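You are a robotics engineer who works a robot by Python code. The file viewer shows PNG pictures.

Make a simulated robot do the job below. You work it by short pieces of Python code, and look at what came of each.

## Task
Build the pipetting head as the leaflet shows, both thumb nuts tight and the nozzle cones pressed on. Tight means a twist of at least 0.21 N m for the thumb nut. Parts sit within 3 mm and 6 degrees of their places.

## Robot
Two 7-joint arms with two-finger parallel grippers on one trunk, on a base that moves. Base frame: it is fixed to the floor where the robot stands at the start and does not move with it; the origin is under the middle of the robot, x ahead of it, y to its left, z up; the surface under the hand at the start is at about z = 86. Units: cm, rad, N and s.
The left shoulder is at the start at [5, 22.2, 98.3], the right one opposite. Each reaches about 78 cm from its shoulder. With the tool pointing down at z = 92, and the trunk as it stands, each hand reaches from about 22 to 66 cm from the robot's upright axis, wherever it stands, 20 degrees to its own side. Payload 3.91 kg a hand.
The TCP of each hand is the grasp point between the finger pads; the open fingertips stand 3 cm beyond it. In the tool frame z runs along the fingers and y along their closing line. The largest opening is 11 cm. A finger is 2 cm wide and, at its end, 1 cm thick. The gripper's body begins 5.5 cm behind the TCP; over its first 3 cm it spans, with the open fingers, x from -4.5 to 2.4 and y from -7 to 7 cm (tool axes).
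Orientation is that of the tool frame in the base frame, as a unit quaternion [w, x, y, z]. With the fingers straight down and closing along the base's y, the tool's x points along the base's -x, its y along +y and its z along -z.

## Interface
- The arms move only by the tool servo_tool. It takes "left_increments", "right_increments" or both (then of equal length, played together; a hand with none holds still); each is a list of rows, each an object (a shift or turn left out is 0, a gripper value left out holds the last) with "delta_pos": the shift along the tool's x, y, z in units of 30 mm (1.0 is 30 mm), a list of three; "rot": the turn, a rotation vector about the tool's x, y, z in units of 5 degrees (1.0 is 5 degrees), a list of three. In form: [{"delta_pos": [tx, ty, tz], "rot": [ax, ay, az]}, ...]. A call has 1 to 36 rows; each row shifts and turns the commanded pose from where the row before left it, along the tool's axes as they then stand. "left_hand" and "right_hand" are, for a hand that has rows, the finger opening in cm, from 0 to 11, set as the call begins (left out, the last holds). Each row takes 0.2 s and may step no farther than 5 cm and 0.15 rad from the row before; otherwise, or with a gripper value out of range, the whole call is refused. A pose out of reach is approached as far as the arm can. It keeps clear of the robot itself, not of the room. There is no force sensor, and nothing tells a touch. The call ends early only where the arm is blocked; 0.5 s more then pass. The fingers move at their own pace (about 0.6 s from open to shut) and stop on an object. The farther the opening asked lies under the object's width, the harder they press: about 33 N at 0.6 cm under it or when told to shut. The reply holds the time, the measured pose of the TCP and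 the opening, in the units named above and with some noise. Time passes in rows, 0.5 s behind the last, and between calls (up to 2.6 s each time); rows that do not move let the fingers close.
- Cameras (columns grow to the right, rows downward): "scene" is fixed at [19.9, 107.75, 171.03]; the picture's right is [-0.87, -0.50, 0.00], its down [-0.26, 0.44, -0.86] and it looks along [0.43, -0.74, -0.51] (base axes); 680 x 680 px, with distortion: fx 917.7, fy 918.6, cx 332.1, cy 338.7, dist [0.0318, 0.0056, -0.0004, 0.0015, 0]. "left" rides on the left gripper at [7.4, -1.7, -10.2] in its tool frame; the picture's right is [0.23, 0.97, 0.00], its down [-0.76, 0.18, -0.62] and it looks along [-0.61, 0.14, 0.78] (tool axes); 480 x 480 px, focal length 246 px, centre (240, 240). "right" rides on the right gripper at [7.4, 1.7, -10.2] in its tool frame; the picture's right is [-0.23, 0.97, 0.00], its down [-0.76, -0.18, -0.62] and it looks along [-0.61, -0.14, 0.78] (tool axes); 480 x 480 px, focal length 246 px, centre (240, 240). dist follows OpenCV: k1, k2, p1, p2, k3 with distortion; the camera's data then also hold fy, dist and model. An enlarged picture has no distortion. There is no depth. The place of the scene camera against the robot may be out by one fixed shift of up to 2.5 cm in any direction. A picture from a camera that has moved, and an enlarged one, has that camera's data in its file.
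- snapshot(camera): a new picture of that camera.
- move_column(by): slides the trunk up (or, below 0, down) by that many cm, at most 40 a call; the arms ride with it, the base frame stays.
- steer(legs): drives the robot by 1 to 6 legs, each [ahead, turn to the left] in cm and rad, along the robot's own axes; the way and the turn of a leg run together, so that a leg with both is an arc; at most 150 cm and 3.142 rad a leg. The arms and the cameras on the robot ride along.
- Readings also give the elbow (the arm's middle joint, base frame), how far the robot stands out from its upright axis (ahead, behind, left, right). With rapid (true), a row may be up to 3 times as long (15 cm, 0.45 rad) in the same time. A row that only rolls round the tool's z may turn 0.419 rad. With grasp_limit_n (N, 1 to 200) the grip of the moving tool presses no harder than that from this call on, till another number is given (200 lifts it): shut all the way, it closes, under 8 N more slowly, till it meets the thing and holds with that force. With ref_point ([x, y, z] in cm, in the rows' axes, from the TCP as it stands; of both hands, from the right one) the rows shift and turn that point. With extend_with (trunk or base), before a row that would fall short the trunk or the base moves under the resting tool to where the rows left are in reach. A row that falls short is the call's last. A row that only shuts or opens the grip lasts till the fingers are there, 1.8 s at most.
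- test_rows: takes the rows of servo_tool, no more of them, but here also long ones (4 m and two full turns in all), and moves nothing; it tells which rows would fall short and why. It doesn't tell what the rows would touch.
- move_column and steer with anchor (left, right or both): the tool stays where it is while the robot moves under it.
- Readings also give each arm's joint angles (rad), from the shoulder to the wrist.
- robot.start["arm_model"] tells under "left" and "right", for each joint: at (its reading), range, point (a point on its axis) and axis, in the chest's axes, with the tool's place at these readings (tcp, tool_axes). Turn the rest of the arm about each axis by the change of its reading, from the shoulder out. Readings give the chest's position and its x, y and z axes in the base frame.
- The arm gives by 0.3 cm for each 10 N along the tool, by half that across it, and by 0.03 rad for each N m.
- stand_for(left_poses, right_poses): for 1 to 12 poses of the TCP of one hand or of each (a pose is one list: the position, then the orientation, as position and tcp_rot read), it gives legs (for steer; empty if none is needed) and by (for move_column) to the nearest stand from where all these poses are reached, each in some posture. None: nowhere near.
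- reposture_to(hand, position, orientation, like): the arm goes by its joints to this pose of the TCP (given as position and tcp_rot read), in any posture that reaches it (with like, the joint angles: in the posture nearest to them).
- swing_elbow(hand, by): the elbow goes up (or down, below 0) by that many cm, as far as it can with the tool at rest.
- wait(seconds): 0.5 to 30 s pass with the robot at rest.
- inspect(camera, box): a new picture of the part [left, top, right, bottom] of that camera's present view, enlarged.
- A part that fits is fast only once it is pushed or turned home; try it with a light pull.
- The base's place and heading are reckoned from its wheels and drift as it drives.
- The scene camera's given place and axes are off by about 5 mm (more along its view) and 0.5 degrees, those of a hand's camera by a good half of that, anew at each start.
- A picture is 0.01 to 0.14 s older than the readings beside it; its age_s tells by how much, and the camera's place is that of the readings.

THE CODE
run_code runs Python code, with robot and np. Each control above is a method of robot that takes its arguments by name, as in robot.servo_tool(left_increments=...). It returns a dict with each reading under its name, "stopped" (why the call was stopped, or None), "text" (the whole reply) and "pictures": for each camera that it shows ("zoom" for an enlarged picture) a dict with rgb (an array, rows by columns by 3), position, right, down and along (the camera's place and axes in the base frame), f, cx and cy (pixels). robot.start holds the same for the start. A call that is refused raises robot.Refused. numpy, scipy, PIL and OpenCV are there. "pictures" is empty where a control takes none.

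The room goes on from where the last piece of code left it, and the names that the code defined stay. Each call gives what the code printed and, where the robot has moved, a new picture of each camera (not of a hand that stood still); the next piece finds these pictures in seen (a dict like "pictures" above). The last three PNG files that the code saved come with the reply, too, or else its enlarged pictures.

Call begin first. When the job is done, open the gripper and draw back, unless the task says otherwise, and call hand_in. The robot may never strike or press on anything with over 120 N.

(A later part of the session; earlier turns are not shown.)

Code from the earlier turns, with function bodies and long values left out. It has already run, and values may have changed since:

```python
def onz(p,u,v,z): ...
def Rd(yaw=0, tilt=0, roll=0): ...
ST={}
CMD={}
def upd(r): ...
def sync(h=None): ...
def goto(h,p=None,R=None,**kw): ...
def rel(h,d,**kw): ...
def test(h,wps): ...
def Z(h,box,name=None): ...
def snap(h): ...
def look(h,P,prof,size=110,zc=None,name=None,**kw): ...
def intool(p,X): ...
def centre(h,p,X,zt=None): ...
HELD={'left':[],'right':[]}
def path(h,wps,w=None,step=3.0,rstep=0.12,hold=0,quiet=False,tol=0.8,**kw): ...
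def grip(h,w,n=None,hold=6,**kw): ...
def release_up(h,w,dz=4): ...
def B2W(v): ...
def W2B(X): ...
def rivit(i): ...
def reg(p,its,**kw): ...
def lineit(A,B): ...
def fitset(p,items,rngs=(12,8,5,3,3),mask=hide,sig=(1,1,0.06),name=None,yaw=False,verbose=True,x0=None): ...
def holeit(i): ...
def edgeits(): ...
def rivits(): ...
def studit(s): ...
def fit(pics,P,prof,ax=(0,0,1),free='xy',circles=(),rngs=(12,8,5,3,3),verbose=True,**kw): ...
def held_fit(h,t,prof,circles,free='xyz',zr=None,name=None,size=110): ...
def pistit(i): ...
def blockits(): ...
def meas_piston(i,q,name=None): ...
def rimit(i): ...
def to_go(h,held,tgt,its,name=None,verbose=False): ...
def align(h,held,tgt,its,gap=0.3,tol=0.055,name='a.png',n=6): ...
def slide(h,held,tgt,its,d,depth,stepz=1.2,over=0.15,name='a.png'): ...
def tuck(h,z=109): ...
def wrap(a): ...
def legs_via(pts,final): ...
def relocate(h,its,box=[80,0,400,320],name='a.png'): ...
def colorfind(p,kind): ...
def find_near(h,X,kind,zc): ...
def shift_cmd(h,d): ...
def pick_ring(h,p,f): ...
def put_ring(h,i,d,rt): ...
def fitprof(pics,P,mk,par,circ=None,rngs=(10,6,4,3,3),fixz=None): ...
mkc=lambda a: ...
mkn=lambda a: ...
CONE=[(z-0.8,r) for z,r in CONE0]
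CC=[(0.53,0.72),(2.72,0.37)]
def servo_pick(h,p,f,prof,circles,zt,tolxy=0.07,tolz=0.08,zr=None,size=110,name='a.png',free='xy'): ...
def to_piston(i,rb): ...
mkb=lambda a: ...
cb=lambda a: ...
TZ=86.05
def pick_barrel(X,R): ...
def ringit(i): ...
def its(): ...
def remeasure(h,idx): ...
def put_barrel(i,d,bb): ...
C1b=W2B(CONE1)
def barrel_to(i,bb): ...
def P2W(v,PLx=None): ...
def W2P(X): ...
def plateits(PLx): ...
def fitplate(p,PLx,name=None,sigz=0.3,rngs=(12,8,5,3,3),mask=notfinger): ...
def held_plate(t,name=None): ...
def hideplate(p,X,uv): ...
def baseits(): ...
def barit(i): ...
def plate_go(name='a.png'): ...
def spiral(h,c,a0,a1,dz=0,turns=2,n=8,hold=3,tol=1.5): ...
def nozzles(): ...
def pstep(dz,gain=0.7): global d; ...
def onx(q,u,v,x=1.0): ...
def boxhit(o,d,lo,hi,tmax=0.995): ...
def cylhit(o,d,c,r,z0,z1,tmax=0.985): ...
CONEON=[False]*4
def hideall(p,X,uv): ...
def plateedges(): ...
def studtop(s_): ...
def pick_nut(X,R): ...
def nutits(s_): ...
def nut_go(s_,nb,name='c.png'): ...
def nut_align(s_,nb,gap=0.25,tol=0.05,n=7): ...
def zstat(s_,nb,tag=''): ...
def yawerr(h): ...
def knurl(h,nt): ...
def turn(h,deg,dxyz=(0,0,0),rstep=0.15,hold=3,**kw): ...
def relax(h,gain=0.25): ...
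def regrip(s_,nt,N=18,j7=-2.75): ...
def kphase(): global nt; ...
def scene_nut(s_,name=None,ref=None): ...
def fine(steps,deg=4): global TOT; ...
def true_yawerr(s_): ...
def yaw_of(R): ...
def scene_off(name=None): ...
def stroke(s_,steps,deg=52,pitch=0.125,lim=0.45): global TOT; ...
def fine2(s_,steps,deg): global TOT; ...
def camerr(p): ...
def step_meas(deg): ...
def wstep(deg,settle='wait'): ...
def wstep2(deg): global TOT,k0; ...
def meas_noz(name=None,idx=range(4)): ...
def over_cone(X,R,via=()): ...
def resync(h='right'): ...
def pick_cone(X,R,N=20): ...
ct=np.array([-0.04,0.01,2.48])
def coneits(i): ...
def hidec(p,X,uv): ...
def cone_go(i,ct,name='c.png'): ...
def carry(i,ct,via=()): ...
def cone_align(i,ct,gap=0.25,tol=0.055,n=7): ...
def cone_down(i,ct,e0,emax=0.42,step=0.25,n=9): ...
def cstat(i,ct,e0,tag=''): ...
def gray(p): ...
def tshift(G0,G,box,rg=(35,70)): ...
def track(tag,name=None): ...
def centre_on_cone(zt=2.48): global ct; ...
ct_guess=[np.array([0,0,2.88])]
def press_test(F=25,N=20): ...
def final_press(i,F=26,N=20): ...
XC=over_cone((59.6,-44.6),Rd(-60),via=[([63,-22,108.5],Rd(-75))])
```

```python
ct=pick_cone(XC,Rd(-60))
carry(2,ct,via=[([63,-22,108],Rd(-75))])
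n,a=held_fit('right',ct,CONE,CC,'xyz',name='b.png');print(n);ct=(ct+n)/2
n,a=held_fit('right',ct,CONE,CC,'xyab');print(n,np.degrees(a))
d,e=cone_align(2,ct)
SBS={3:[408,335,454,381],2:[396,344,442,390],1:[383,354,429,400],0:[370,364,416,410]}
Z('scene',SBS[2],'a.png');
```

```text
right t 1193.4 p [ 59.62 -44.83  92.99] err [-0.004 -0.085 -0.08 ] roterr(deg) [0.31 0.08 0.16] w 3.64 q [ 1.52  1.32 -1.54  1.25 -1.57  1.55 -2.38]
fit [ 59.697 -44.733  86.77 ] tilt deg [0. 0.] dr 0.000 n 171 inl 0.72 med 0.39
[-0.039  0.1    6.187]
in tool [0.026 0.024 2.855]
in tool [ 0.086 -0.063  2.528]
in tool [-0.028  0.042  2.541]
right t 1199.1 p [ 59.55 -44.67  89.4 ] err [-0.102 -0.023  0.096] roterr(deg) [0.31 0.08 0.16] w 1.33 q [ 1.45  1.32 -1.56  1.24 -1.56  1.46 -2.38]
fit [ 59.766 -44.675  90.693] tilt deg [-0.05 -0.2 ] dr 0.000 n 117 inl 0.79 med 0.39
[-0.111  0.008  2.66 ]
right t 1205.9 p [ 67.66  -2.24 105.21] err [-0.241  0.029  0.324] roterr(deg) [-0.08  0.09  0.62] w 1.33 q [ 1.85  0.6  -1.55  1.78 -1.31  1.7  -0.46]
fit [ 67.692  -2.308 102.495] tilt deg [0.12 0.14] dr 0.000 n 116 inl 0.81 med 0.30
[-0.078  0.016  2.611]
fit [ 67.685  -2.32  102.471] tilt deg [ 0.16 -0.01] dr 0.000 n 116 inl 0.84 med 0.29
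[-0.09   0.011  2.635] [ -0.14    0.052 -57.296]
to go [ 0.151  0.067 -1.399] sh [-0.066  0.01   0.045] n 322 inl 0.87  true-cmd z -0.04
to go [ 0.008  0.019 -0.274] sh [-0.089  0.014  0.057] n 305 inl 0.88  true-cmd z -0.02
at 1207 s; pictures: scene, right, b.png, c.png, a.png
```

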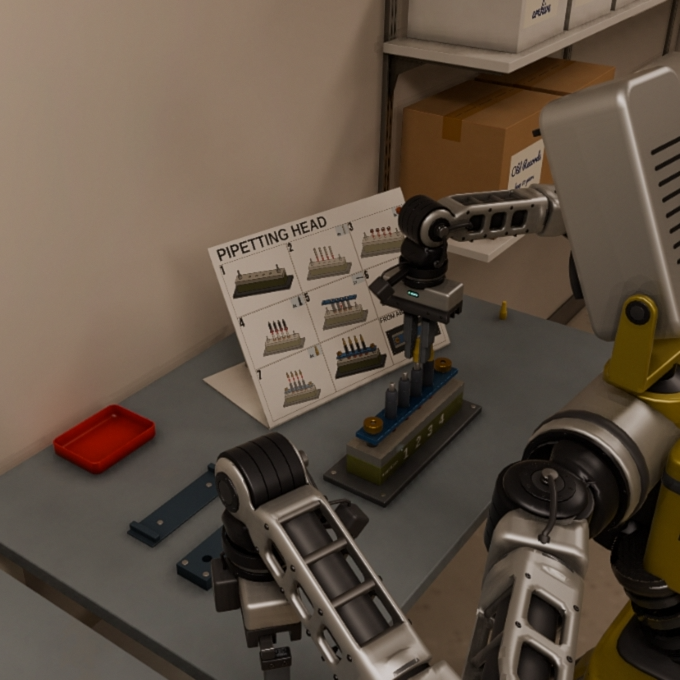

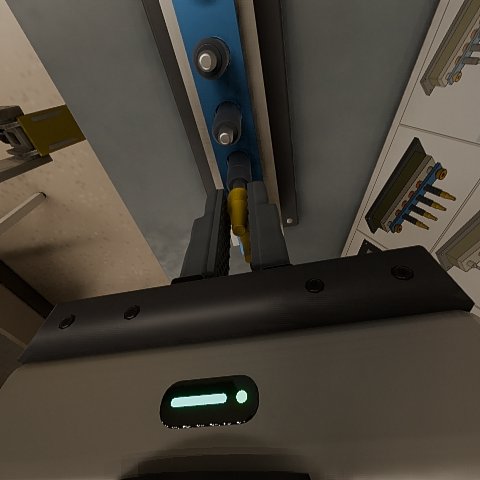

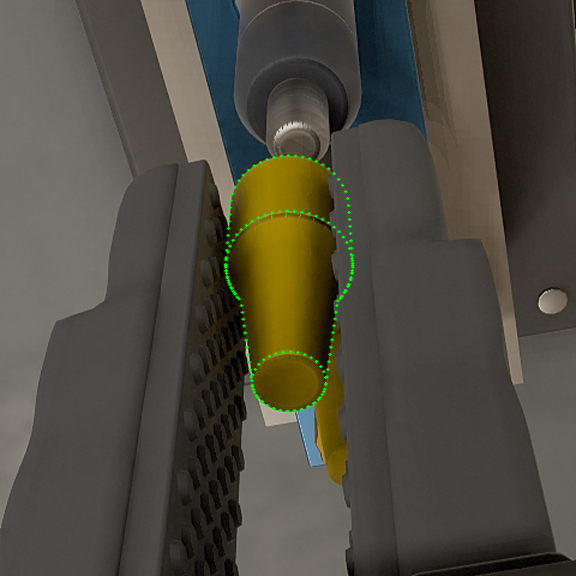

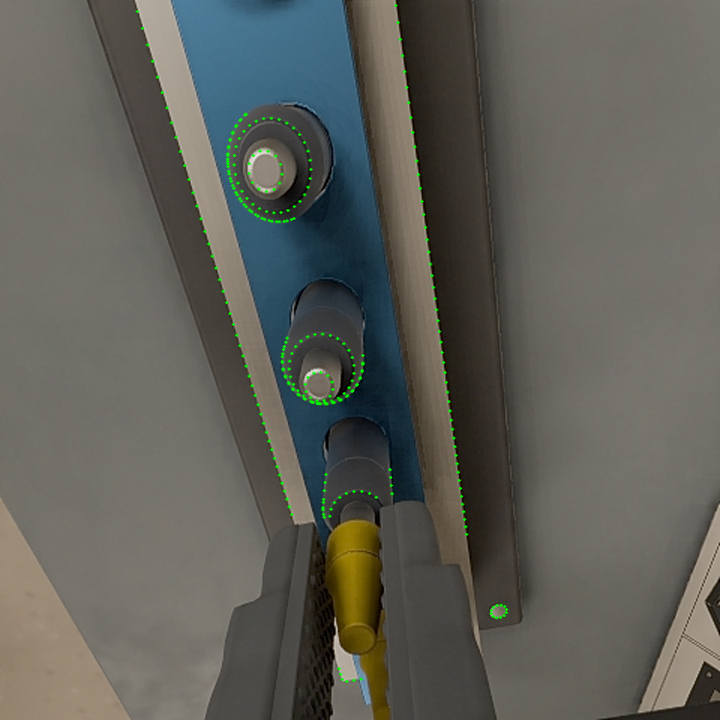

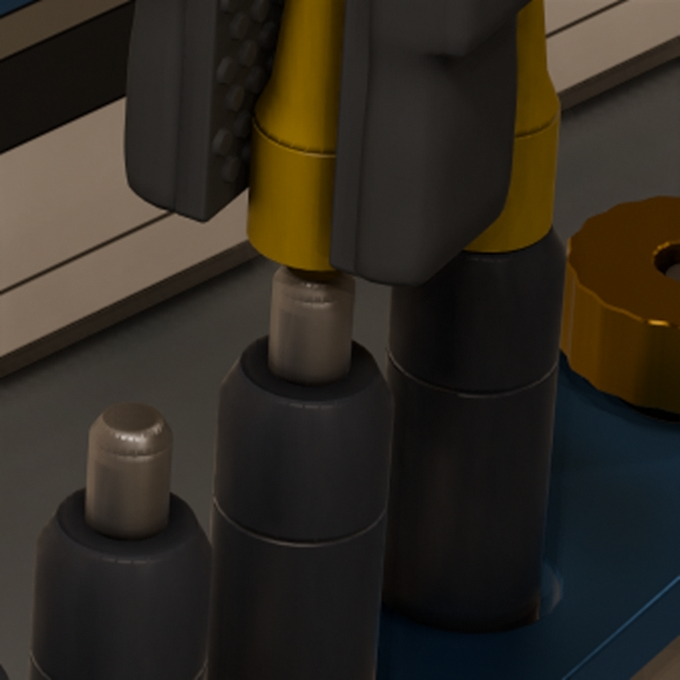

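```python
def cone_tool(guess):
    s=snap('right');P=s['pt']+s['Rt']@np.array(guess)
    p,f=look('right',P,CONE,circles=CC,free='xyz',size=110,rngs=(24,16,10,6,4,3,3),ax=-s['Rt'][:,2],verbose=False);return intool(p,f[0])
def seat_cone(i,e0):
    d,e,t=cone_down(i,ct,e0,emax=0.42,step=0.25,n=10)
    depth=d[2]+t[2]-ct[2]
    assert depth>1.08,'not down'
    rel('right',[0.7*d[0],0.7*d[1],-(0.85-(e-e0))],hold=4,quiet=True,tol=2,step=0.25);d,e,t=cstat(i,ct,e0,'press')
    rel('right',[0,0,(e-e0)-0.35],hold=1,quiet=True,tol=2,step=0.25)
    grip('right',2.6,200,hold=4,quiet=True,tol=2)
    rel('right',[0,0,0.3],hold=2,quiet=True)
def pinch_test(i):
    ct_guess[0]=np.array([0,0,2.55]);t0=centre_on_cone(2.5)
    grip('right',0,1,hold=12,quiet=True);t1=cone_tool(t0);d1,_=cone_go(i,ct,None)
    rel('right',[0,0,0.5],hold=2,quiet=True,step=0.17);t2=cone_tool(t1+[0,0,0.2]);d2,e2=cone_go(i,ct,None);Z('scene',SBS[i],'a.png')
    grip('right',2.6,200,hold=4,quiet=True);d3,e3=cone_go(i,ct,None)
    print('PINCH: hand rose %.2f, cone slid in the fingers %.2f, spring-back %.2f'%(d1[2]-d2[2],t2[2]-t1[2],e3-e2))
    rel('right',[0,0,-0.5],hold=2,quiet=True)
    return t2[2]-t1[2]>0.2
seat_cone(2,0.05)
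ok=pinch_test(2);print(ok)
```

```text
to go [-0.098 -0.038  0.131] sh [-0.056  0.017 -0.036] n 299 inl 0.86  true-cmd z -0.18
    step 0 depth 0.10 give -0.23 (-8 N) in tool [-0.071  0.018  2.6  ]
to go [-0.081 -0.034  0.318] sh [-0.062 -0.007  0.006] n 297 inl 0.84  true-cmd z -0.11
    step 1 depth 0.28 give -0.16 (-5 N) in tool [-0.071  0.02   2.599]
to go [-0.103  0.039  0.554] sh [-0.154  0.006 -0.037] n 299 inl 0.83  true-cmd z -0.10
    step 2 depth 0.55 give -0.15 (-5 N) in tool [-0.086  0.01   2.63 ]
to go [-0.092  0.034  0.841] sh [-0.183  0.009 -0.086] n 297 inl 0.85  true-cmd z -0.14
    step 3 depth 0.82 give -0.19 (-6 N) in tool [-0.076  0.016  2.611]
to go [-0.083  0.034  1.048] sh [-0.076  0.006  0.029] n 297 inl 0.83  true-cmd z -0.09
    step 4 depth 1.02 give -0.14 (-5 N) in tool [-0.074  0.017  2.606]
to go [-0.054  0.051  1.26 ] sh [0.096 0.004 0.   ] n 299 inl 0.84  true-cmd z -0.05
    step 5 depth 1.23 give -0.10 (-3 N) in tool [-0.076  0.015  2.61 ]
to go [-0.045  0.031  1.274] sh [-0.011  0.048  0.012] n 298 inl 0.87  true-cmd z 0.18
    step 6 depth 1.24 give 0.13 (4 N) in tool [-0.07   0.018  2.597]
to go [-0.037  0.018  1.28 ] sh [-0.012  0.052  0.014] n 300 inl 0.85  true-cmd z 0.42
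    step 7 depth 1.23 give 0.37 (12 N) in tool [-0.066  0.019  2.59 ]
to go [-0.097  0.02   1.296] sh [-0.008  0.055  0.019] n 299 inl 0.84  true-cmd z 0.66
    step 8 depth 1.22 give 0.61 (20 N) in tool [-0.054  0.026  2.561]
to go [-0.067 -0.031  1.313] sh [-0.024 -0.049 -0.005] n 300 inl 0.85  true-cmd z 0.88
    press depth 1.25 give 0.83 (28 N) in tool [-0.066  0.027  2.574]
  cone in tool [-0.082 -0.035  2.272]
  cone in tool [-0.115  0.102  2.48 ]
  cone in tool [-0.006 -0.101  2.488]
  cone in tool [ 0.061 -0.015  2.475]
to go [-0.015  0.123  1.433] sh [-0.129 -0.011 -0.05 ] n 302 inl 0.85  true-cmd z -0.24
to go [-0.003  0.146  0.905] sh [-0.006 -0.009  0.042] n 303 inl 0.87  true-cmd z -0.21
to go [-0.002  0.143  0.809] sh [ 0.015 -0.005 -0.048] n 325 inl 0.88  true-cmd z -0.12
PINCH: hand rose 0.53, cone slid in the fingers 0.44, spring-back 0.10
True
at 1227 s; pictures: scene, right, c.png, a.png
```

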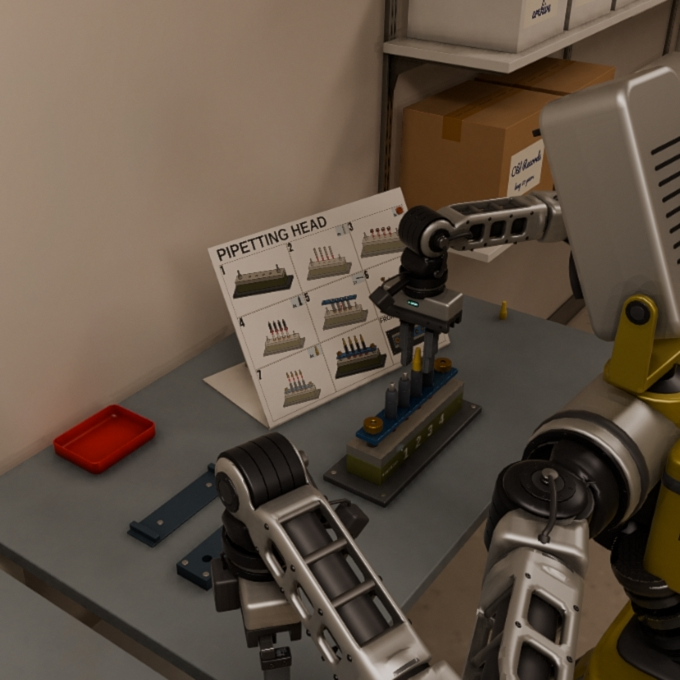

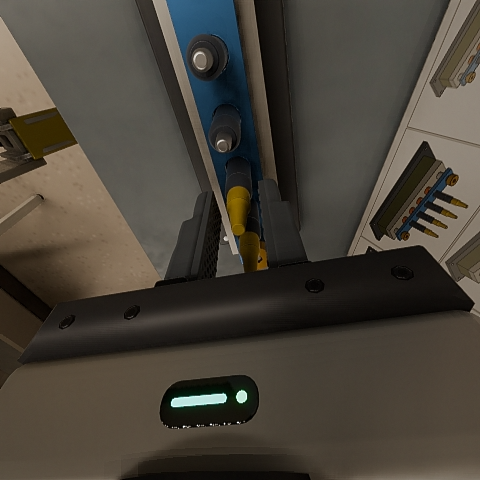

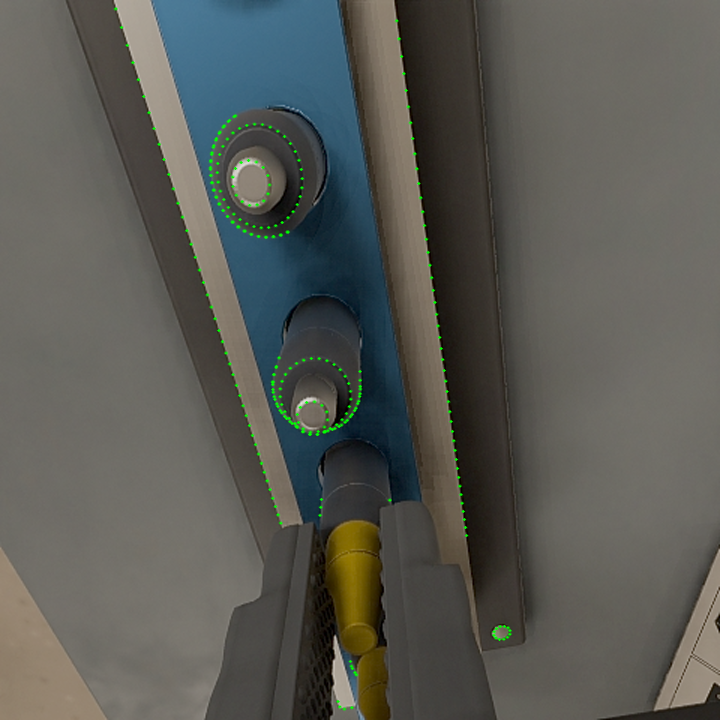

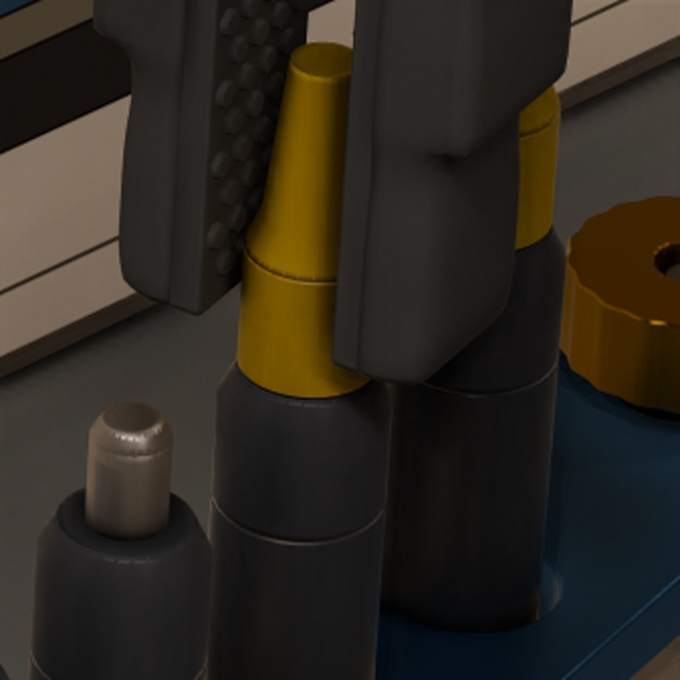

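```python
ct_guess[0]=np.array([0,0,2.5]);centre_on_cone(2.52)
final_press(2)
HELD['right']=[];CONEON[2]=True
rel('right',[0,0,6.5],step=1.5,quiet=True);Z('scene',SBS[2],'b.png')
test('right',[([63,-22,108.5],Rd(-70)),([68,-46.5,106],Rd(-55)),([68,-46.5,89.2],Rd(-55))])
XC=over_cone((68,-46.5),Rd(-55),via=[([63,-22,108.5],Rd(-70))]);print(XC)
```

```text
cone in tool [0.071 0.008 2.506]
  cone in tool [-0.007  0.06   2.512]
to go [0.053 0.051 1.319] sh [-0.02  -0.06  -0.017] n 324 inl 0.87  true-cmd z -0.14
to go [-0.021  0.003  1.348] sh [-0.031  0.024 -0.051] n 300 inl 0.87  true-cmd z 0.61
   pressed with 25 N
every row is in reach
right t 1240.2 p [ 68.32 -46.34 105.85] err [ 0.32  0.16 -0.15] roterr(deg) [-0.11 -0.2   0.33] w 3.6 q [ 1.83  0.82 -1.58  0.46 -1.65  1.8  -2.76]
colour [ 67.93  -46.965  87.65 ]
fit [ 67.98 -47.09  86.77] tilt deg [0. 0.] dr 0.000 n 169 inl 0.92 med 0.37
[ 67.98 -47.09  86.77]
at 1240 s; pictures: scene, right, b.png, a.png
```

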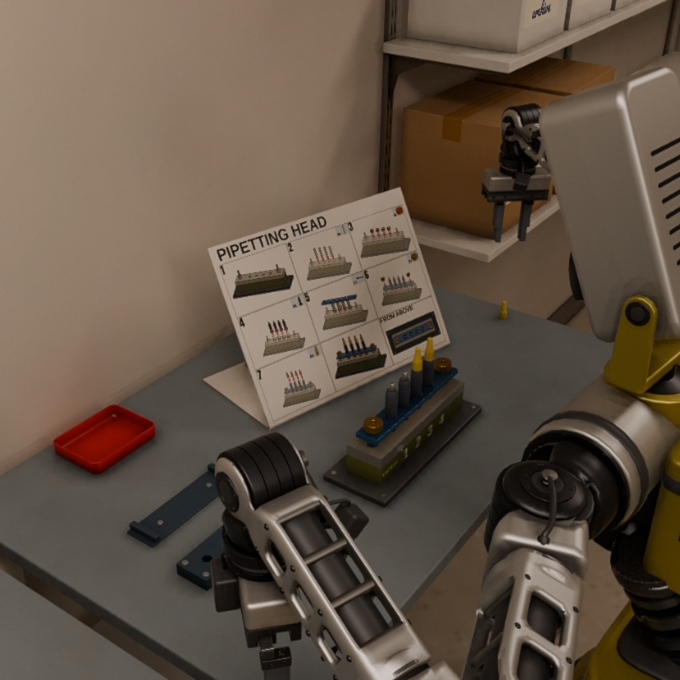

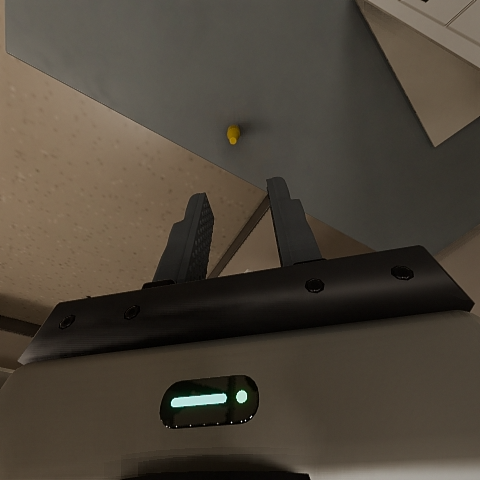

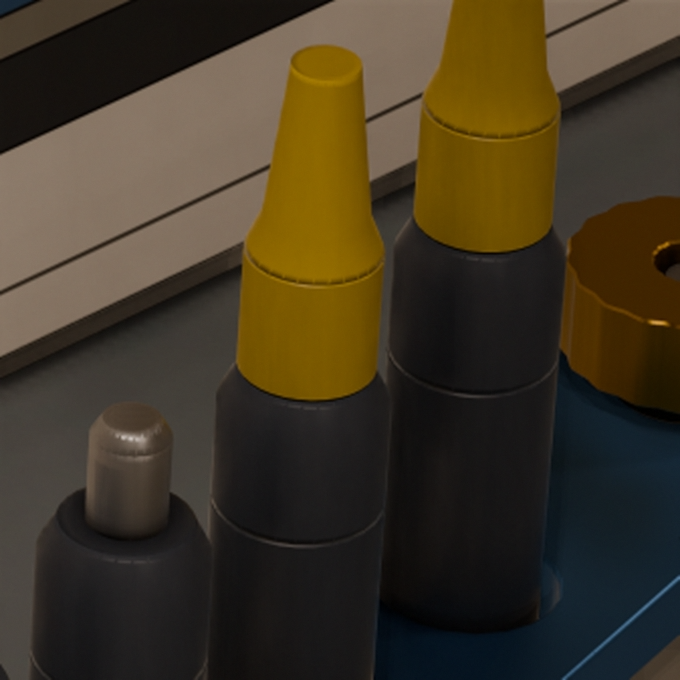

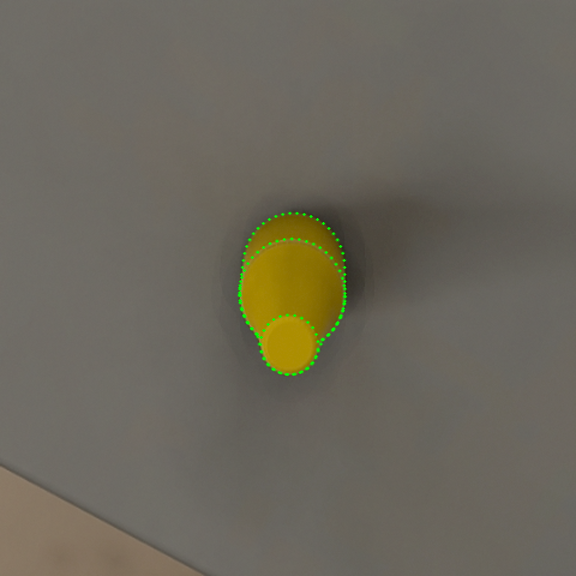

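```python
Rc=Rd(-72)
goto('right',None,Rc,hold=1);resync()
for m in (0,0.4,0.8):
    X=XC[:2]+m*np.array([0.67,-0.74]);print(m,end=' ')
    test('right',[([XC[0],XC[1],98],Rc),([X[0],X[1],93],Rc),([X[0],X[1],89.1],Rc),([X[0],X[1],94],Rc)])
```

```text
right t 1241.2 p [ 68.27 -46.43 105.92] err [ 0.27  0.07 -0.08] roterr(deg) [0.32 0.05 0.23] w 3.6 q [ 1.83  0.8  -1.58  0.43 -1.66  1.81 -2.48]
0 every row is in reach
0.4 every row is in reach
0.8 every row is in reach
at 1241 s; pictures: scene, right
```

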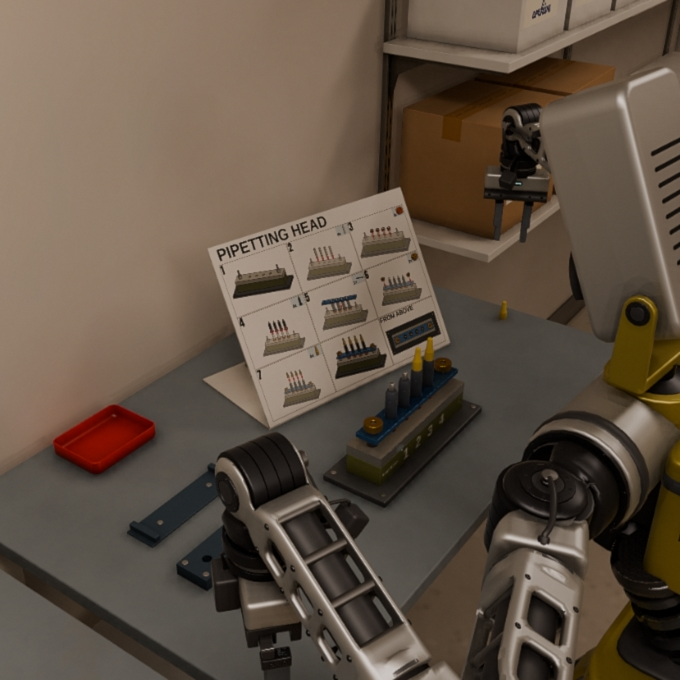

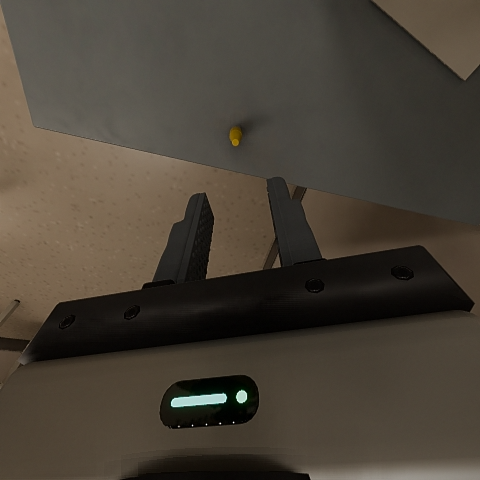

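```python
ct=pick_cone(XC,Rc)
goto('right',[64,-42,100],Rc,quiet=True)
carry(1,ct,via=[([63,-22,108],Rd(-80))])
n,a=held_fit('right',ct,CONE,CC,'xyz',name='b.png');print(n);ct=(ct+n)/2
n,a=held_fit('right',ct,CONE,CC,'xyab');print(n,np.degrees(a))
d,e=cone_align(1,ct)
Z('scene',SBS[1],'a.png');
```

```text
right t 1243.3 p [ 67.84 -47.13  93.14] err [-0.14 -0.04  0.07] roterr(deg) [0.32 0.05 0.39] w 3.6 q [ 1.55  0.93 -1.54  0.63 -1.58  1.56 -2.4 ]
fit [ 68.014 -47.078  86.77 ] tilt deg [0. 0.] dr 0.000 n 173 inl 0.76 med 0.46
[-0.024  0.16   6.284]
in tool [ 0.031 -0.077  2.84 ]
in tool [-0.055  0.087  2.59 ]
in tool [ 0.007 -0.041  2.482]
right t 1249.0 p [ 67.85 -47.14  89.24] err [-0.307 -0.079  0.073] roterr(deg) [0.32 0.05 0.39] w 1.36 q [ 1.46  0.9  -1.54  0.58 -1.56  1.49 -2.42]
fit [ 68.012 -46.985  90.979] tilt deg [ 0.01 -0.24] dr 0.000 n 124 inl 0.63 med 0.65
[-0.005  0.026  2.48 ]
right t 1257.0 p [ 68.03   1.21 104.68] err [-0.322 -0.077 -0.027] roterr(deg) [0.02 0.32 0.21] w 1.36 q [ 1.82  0.5  -1.52  1.74 -1.32  1.7  -0.38]
fit [ 68.075   1.225 102.259] tilt deg [0.24 0.01] dr 0.000 n 125 inl 0.68 med 0.55
[0.021 0.028 2.442]
fit [ 68.055   1.214 102.24 ] tilt deg [ 0.78 -0.02] dr 0.000 n 122 inl 0.80 med 0.35
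[0.008 0.009 2.461] [  0.041   0.542 -57.293]
to go [ 0.181  0.094 -1.19 ] sh [-0.102  0.019  0.024] n 259 inl 0.86  true-cmd z -0.02
to go [ 0.111 -0.09  -0.273] sh [-0.055 -0.025 -0.037] n 234 inl 0.88  true-cmd z -0.00
to go [ 0.038  0.063 -0.18 ] sh [-0.049 -0.035 -0.021] n 228 inl 0.86  true-cmd z -0.07
to go [ 0.036  0.053 -0.277] sh [-0.072 -0.     0.01 ] n 232 inl 0.88  true-cmd z -0.04
to go [-0.047 -0.005 -0.387] sh [-0.019 -0.03   0.024] n 226 inl 0.88  true-cmd z 0.09
at 1261 s; pictures: scene, right, b.png, c.png, a.png
```

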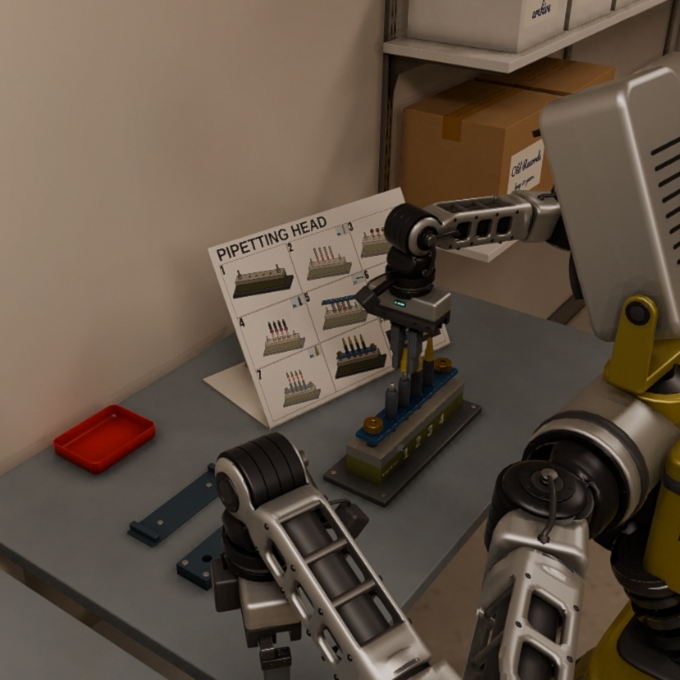

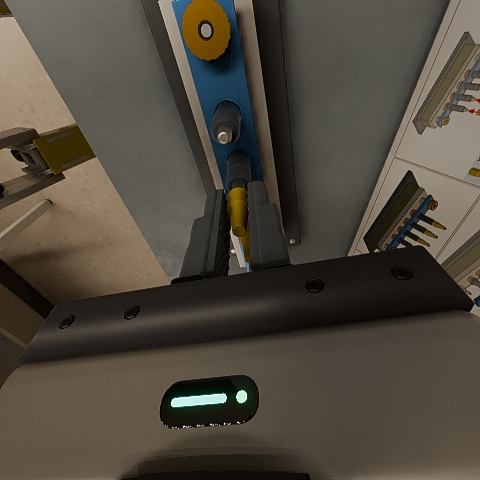

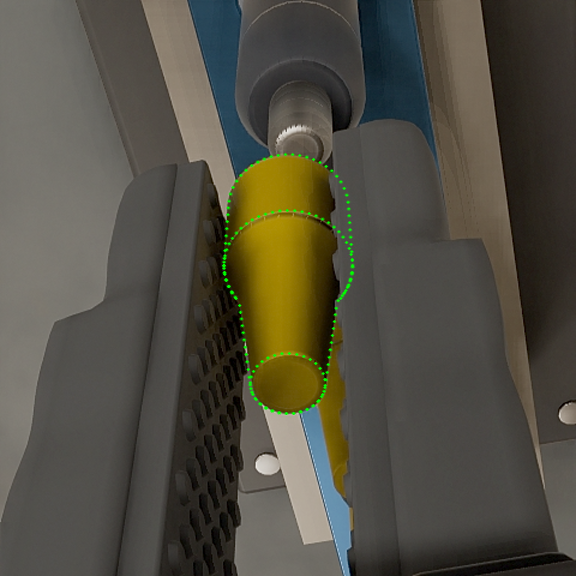

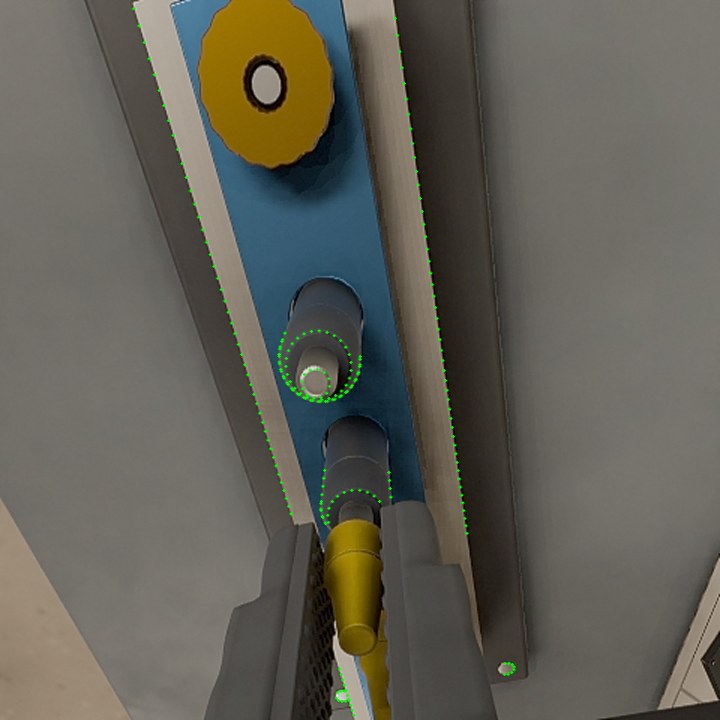

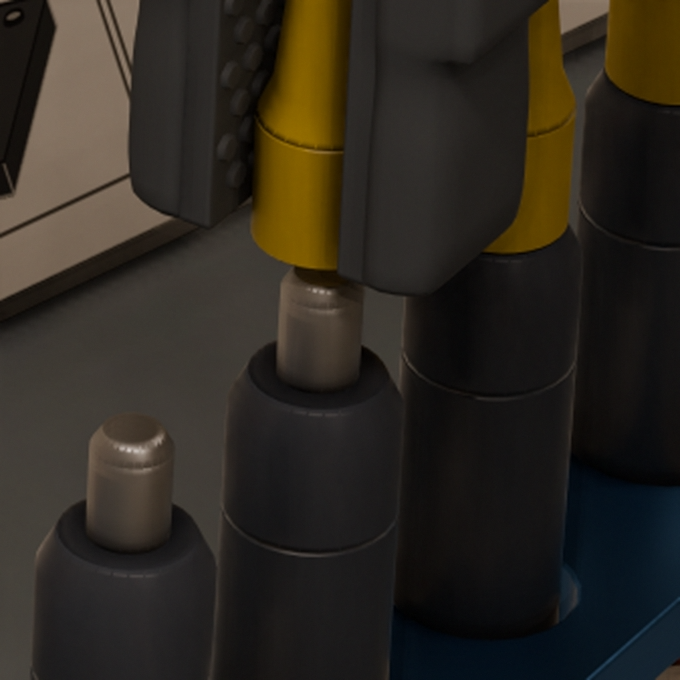

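```python
seat_cone(1,0.0)
ok=pinch_test(1);print(ok)
```

```text
to go [-0.148 -0.021 -0.062] sh [-0.052 -0.032 -0.077] n 218 inl 0.85  true-cmd z 0.02
    step 0 depth -0.08 give 0.02 (1 N) in tool [0.023 0.027 2.439]
to go [-0.147 -0.053  0.169] sh [-0.153 -0.023  0.012] n 214 inl 0.85  true-cmd z 0.04
    step 1 depth 0.14 give 0.04 (1 N) in tool [0.026 0.028 2.433]
to go [-0.106 -0.034  0.497] sh [-0.029  0.017 -0.053] n 206 inl 0.81  true-cmd z -0.04
    step 2 depth 0.47 give -0.04 (-1 N) in tool [0.025 0.028 2.435]
to go [-0.011 -0.064  0.69 ] sh [-0.074  0.041 -0.063] n 209 inl 0.81  true-cmd z 0.02
    step 3 depth 0.68 give 0.02 (1 N) in tool [0.019 0.027 2.447]
to go [-0.013 -0.096  0.942] sh [-0.078 -0.111  0.022] n 203 inl 0.83  true-cmd z 0.01
    step 4 depth 0.93 give 0.01 (0 N) in tool [0.019 0.026 2.446]
to go [-0.026 -0.075  1.203] sh [ 0.03  -0.049 -0.11 ] n 197 inl 0.85  true-cmd z 0.00
    step 5 depth 1.17 give 0.00 (0 N) in tool [0.026 0.026 2.43 ]
to go [-0.031 -0.064  1.247] sh [ 0.031 -0.029 -0.069] n 199 inl 0.83  true-cmd z 0.21
    step 6 depth 1.21 give 0.21 (7 N) in tool [0.028 0.025 2.427]
to go [-0.024 -0.059  1.24 ] sh [-0.017 -0.046 -0.034] n 199 inl 0.81  true-cmd z 0.47
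    step 7 depth 1.22 give 0.47 (16 N) in tool [0.021 0.02  2.439]
to go [-0.056 -0.066  1.276] sh [ 0.007 -0.015 -0.083] n 195 inl 0.85  true-cmd z 0.81
    press depth 1.25 give 0.81 (27 N) in tool [0.018 0.024 2.438]
  cone in tool [ 0.057 -0.09   2.372]
  cone in tool [0.049 0.037 2.489]
to go [ 0.025 -0.035  1.175] sh [-0.017 -0.018 -0.032] n 203 inl 0.83  true-cmd z 0.04
to go [ 0.049 -0.21   0.827] sh [-0.128 -0.016 -0.033] n 206 inl 0.84  true-cmd z -0.11
to go [ 0.046 -0.203  0.704] sh [-0.077 -0.03  -0.037] n 221 inl 0.86  true-cmd z 0.01
PINCH: hand rose 0.35, cone slid in the fingers 0.45, spring-back 0.12
True
at 1278 s; pictures: scene, right, c.png, a.png
```

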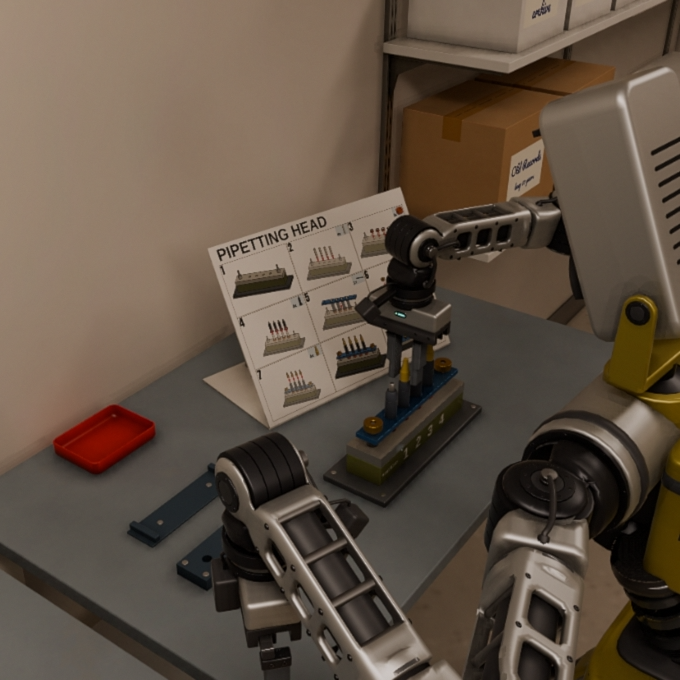

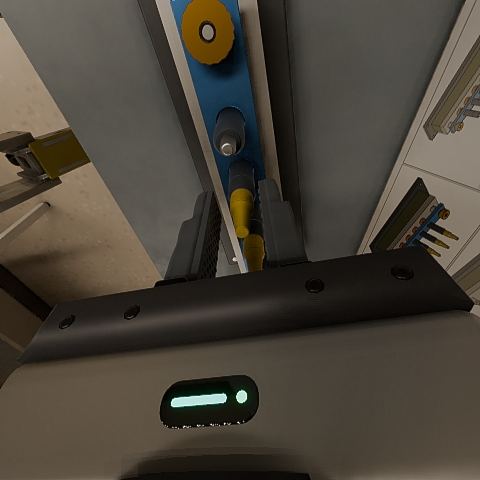

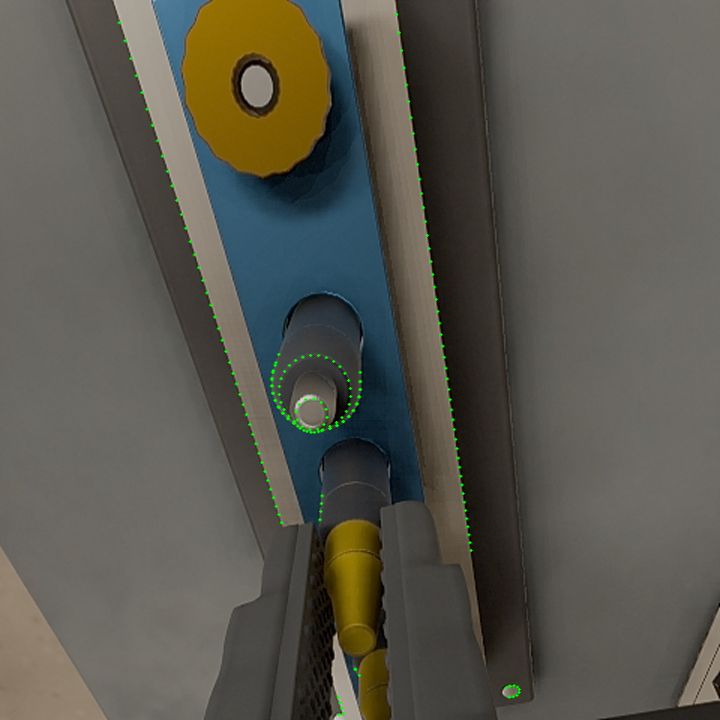

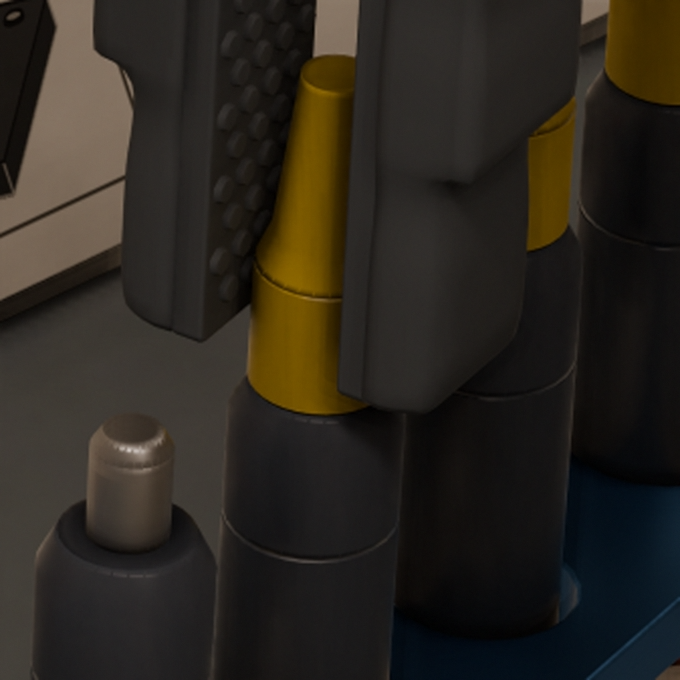

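```python
ct_guess[0]=np.array([0,0.1,2.5]);centre_on_cone(2.5)
final_press(1)
HELD['right']=[];CONEON[1]=True
rel('right',[0,0,6.8],step=1.5,quiet=True);Z('scene',SBS[1],'b.png')
X=B2W(C1b);print(X)
Rc=Rd(-150)
test('right',[([X[0],X[1],108],Rc),([X[0],X[1],89.2],Rc)])
path('right',[([X[0],X[1],108],Rc)],w=3.6,hold=4,grasp_limit_n=200)
c=find_near('right',X,'yellow',TZ+1.6);print('colour',c)
p,f=look('right',np.array([c[0],c[1],TZ+0.8-0.08]),CONE,circles=CC,name='a.png',free='xy',size=70,rngs=(24,16,12,8,5,3,3));XC=f[0]
pz=Z('right',[110,10,370,270],'c.png')
```

```text
cone in tool [-0.086  0.178  2.437]
  cone in tool [-0.089 -0.01   2.458]
  cone in tool [ 0.071 -0.119  2.553]
  cone in tool [0.054 0.019 2.54 ]
to go [ 0.018 -0.041  1.121] sh [-0.079  0.014  0.015] n 213 inl 0.86  true-cmd z 0.05
to go [ 0.009 -0.121  1.16 ] sh [-0.069 -0.033  0.024] n 201 inl 0.85  true-cmd z 0.79
   pressed with 25 N
[79.856 13.627 89.57 ]
every row is in reach
right t 1291.3 p [ 79.59  13.75 107.81] err [-0.266  0.123 -0.19 ] roterr(deg) [0.02 0.36 0.13] w 3.63 q [ 1.88 -0.16 -1.6   0.79 -1.3   1.73  0.23]
colour [79.886 13.584 87.65 ]
fit [79.823 13.54  86.77 ] tilt deg [0. 0.] dr 0.000 n 158 inl 0.91 med 0.23
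at 1291 s; pictures: scene, right, b.png, a.png, c.png
```

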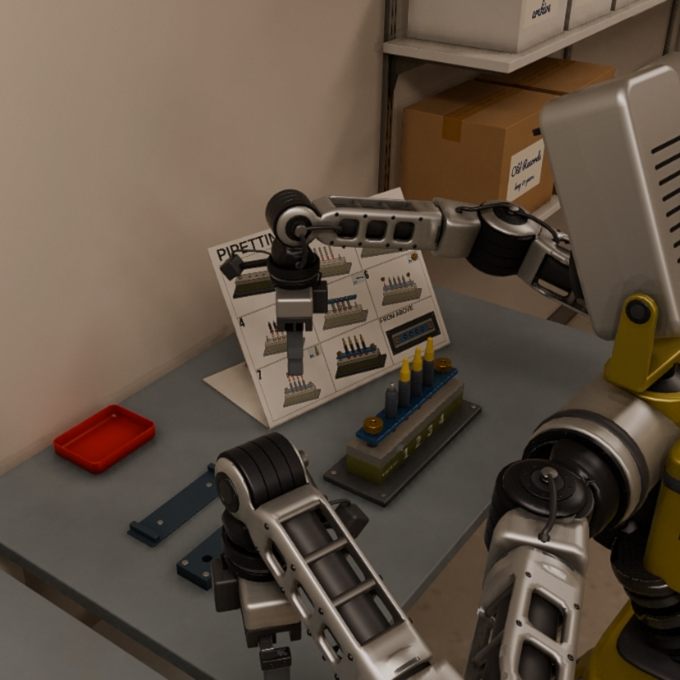

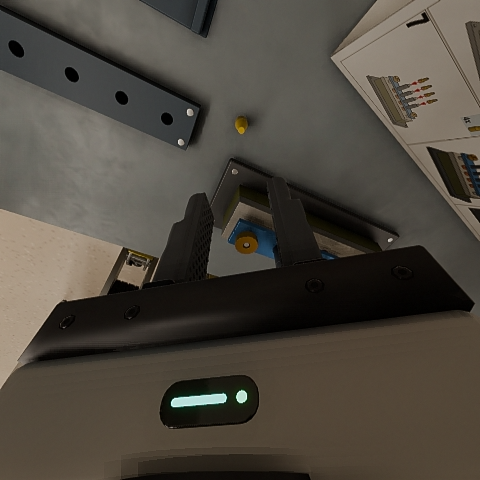

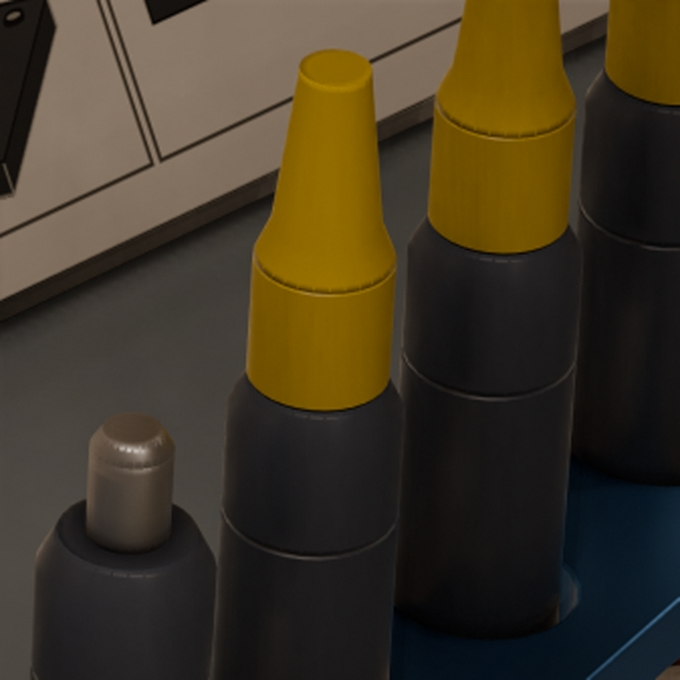

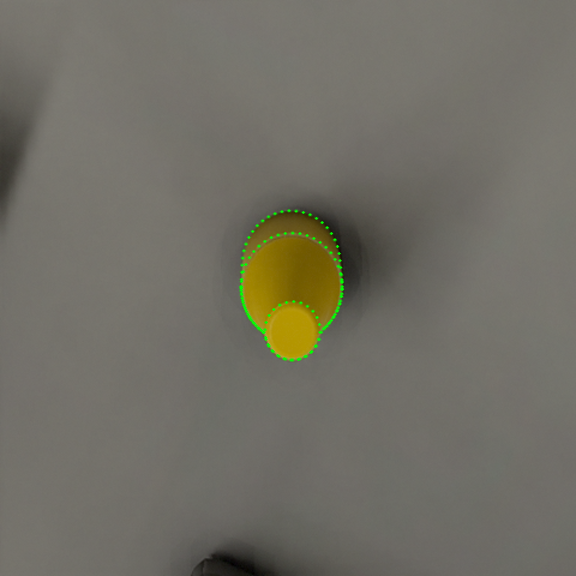

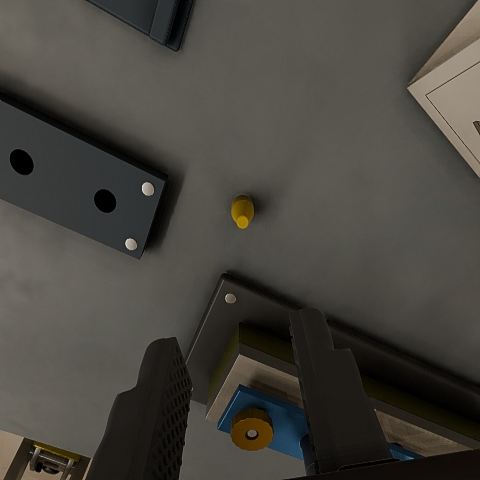

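```python
for nm,uv,z in (('rack a',(167,176),TZ+1.5),('rack b',(141,258),TZ+1.5),('rack a0',(170,176),TZ),('plate corner',(225,272),TZ+1.2),('plate edge',(300,310),TZ+1.2),('leaflet corner',(408,88),TZ)):
    P=onz(pz,*uv,z);print(nm,P,'tool',Rc.T@(P-np.array([XC[0],XC[1],89.3])))
for nm,P in (('nut1',B2W([0,10.2,3.85])),('block corner',B2W([3,12.5,0])),('plate corner',B2W([2,12.2,2.3])),('nozzle1',B2W([0,5.4,8.02])),('cone2',B2W([0,1.8,10.3]))):
    print(nm,P,'tool',Rc.T@(P-np.array([XC[0],XC[1],89.3])))
am=robot.start['arm_model']['right'];print(am if len(str(am))<2500 else str(am)[:2500])
print(ST['right_elbow'],ST['chest position'])
```

```text
rack a [80.47  18.524 87.55 ] tool [ 3.052 -3.993  1.75 ]
rack b [75.133 19.203 87.55 ] tool [-1.231 -7.25   1.75 ]
rack a0 [80.205 18.468 86.05 ] tool [ 2.795 -4.077  3.25 ]
plate corner [75.786 13.544 87.25 ] tool [-3.494 -2.022  2.05 ]
plate edge [74.723  7.551 87.25 ] tool [-7.411  2.636  2.05 ]
leaflet corner [88.633  6.438 86.05 ] tool [ 4.078 10.556  3.25 ]
nut1 [69.43   9.667 96.056] tool [-10.937  -1.843  -6.756]
block corner [72.702 11.56  92.206] tool [-7.157 -1.846 -2.906]
plate corner [71.672 11.392 94.506] tool [-8.134 -2.215 -5.206]
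nozzle1 [ 68.81    4.907 100.226] tool [-13.854   1.969 -10.926]
cone2 [ 68.344   1.337 102.506] tool [-16.042   4.828 -13.206]
{'at': [2.3171, 0.29391, -1.78373, 0.91577, -0.99501, 2.00992, -2.46667], 'range': [[-1.15192, 2.96706], [-0.40143, 2.56563], [-2.56563, 2.56563], [0.03491, 2.51327], [-2.86234, 2.86234], [-2.00713, 2.00713], [-3.00197, 3.00197]], 'point': [[5.0, -15.78, 0.0], [5.0, -22.22, 0.0], [11.27, -24.81, 5.8], [26.61, -28.97, 19.41], [33.81, -25.36, 24.32], [47.65, -14.29, 32.65], [47.65, -14.29, 27.15]], 'axis': [[0.0, -1.0, 0.0], [0.679, 0.0, -0.7341], [0.7027, -0.2896, 0.6499], [-0.6187, 0.2023, 0.7591], [0.7067, 0.5654, 0.4253], [-0.6248, 0.7808, 0.0], [0.0001, 0.0001, -1.0]], 'slides': [False, False, False, False, False, False, False], 'tcp': [47.66, -14.29, 13.65], 'tool_axes': [[-1.0, 0.0001, -0.0001], [0.0001, 1.0, 0.0001], [0.0001, 0.0001, -1.0]]}
[57.96, -4.72, 121.36] [29.15, 17.56, 113.02]
at 1291 s; pictures: none, as the robot has not moved
```

```python
r=upd(robot.move_column(by=5));sync();print(ST['chest position'],CMD['right'][0],ST['left_position'])
CMD['right']=(CMD['right'][0],CMD['right'][1])
test('right',[([XC[0],XC[1],108],Rc),([XC[0],XC[1],89.1],Rc)])
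path('right',[([XC[0],XC[1],96],Rc)],w=3.2,hold=3)
print(ST['right_elbow'],ST['chest position'])
Z('scene',[250,200,530,480],'a.png');
```

```text
[29.15, 17.66, 117.64] [ 79.81  13.67 112.69] [57.62, 57.94, 110.61]
every row is in reach
right t 1294.4 p [80.04 13.67 96.11] err [0.217 0.13  0.11 ] roterr(deg) [ 0.17 -0.19  0.27] w 3.24 q [ 1.61 -0.11 -1.75  0.94 -1.44  1.44  0.3 ]
[59.41, -6.1, 118.03] [29.15, 17.65, 117.65]
at 1294 s; pictures: scene, right, left, a.png
```

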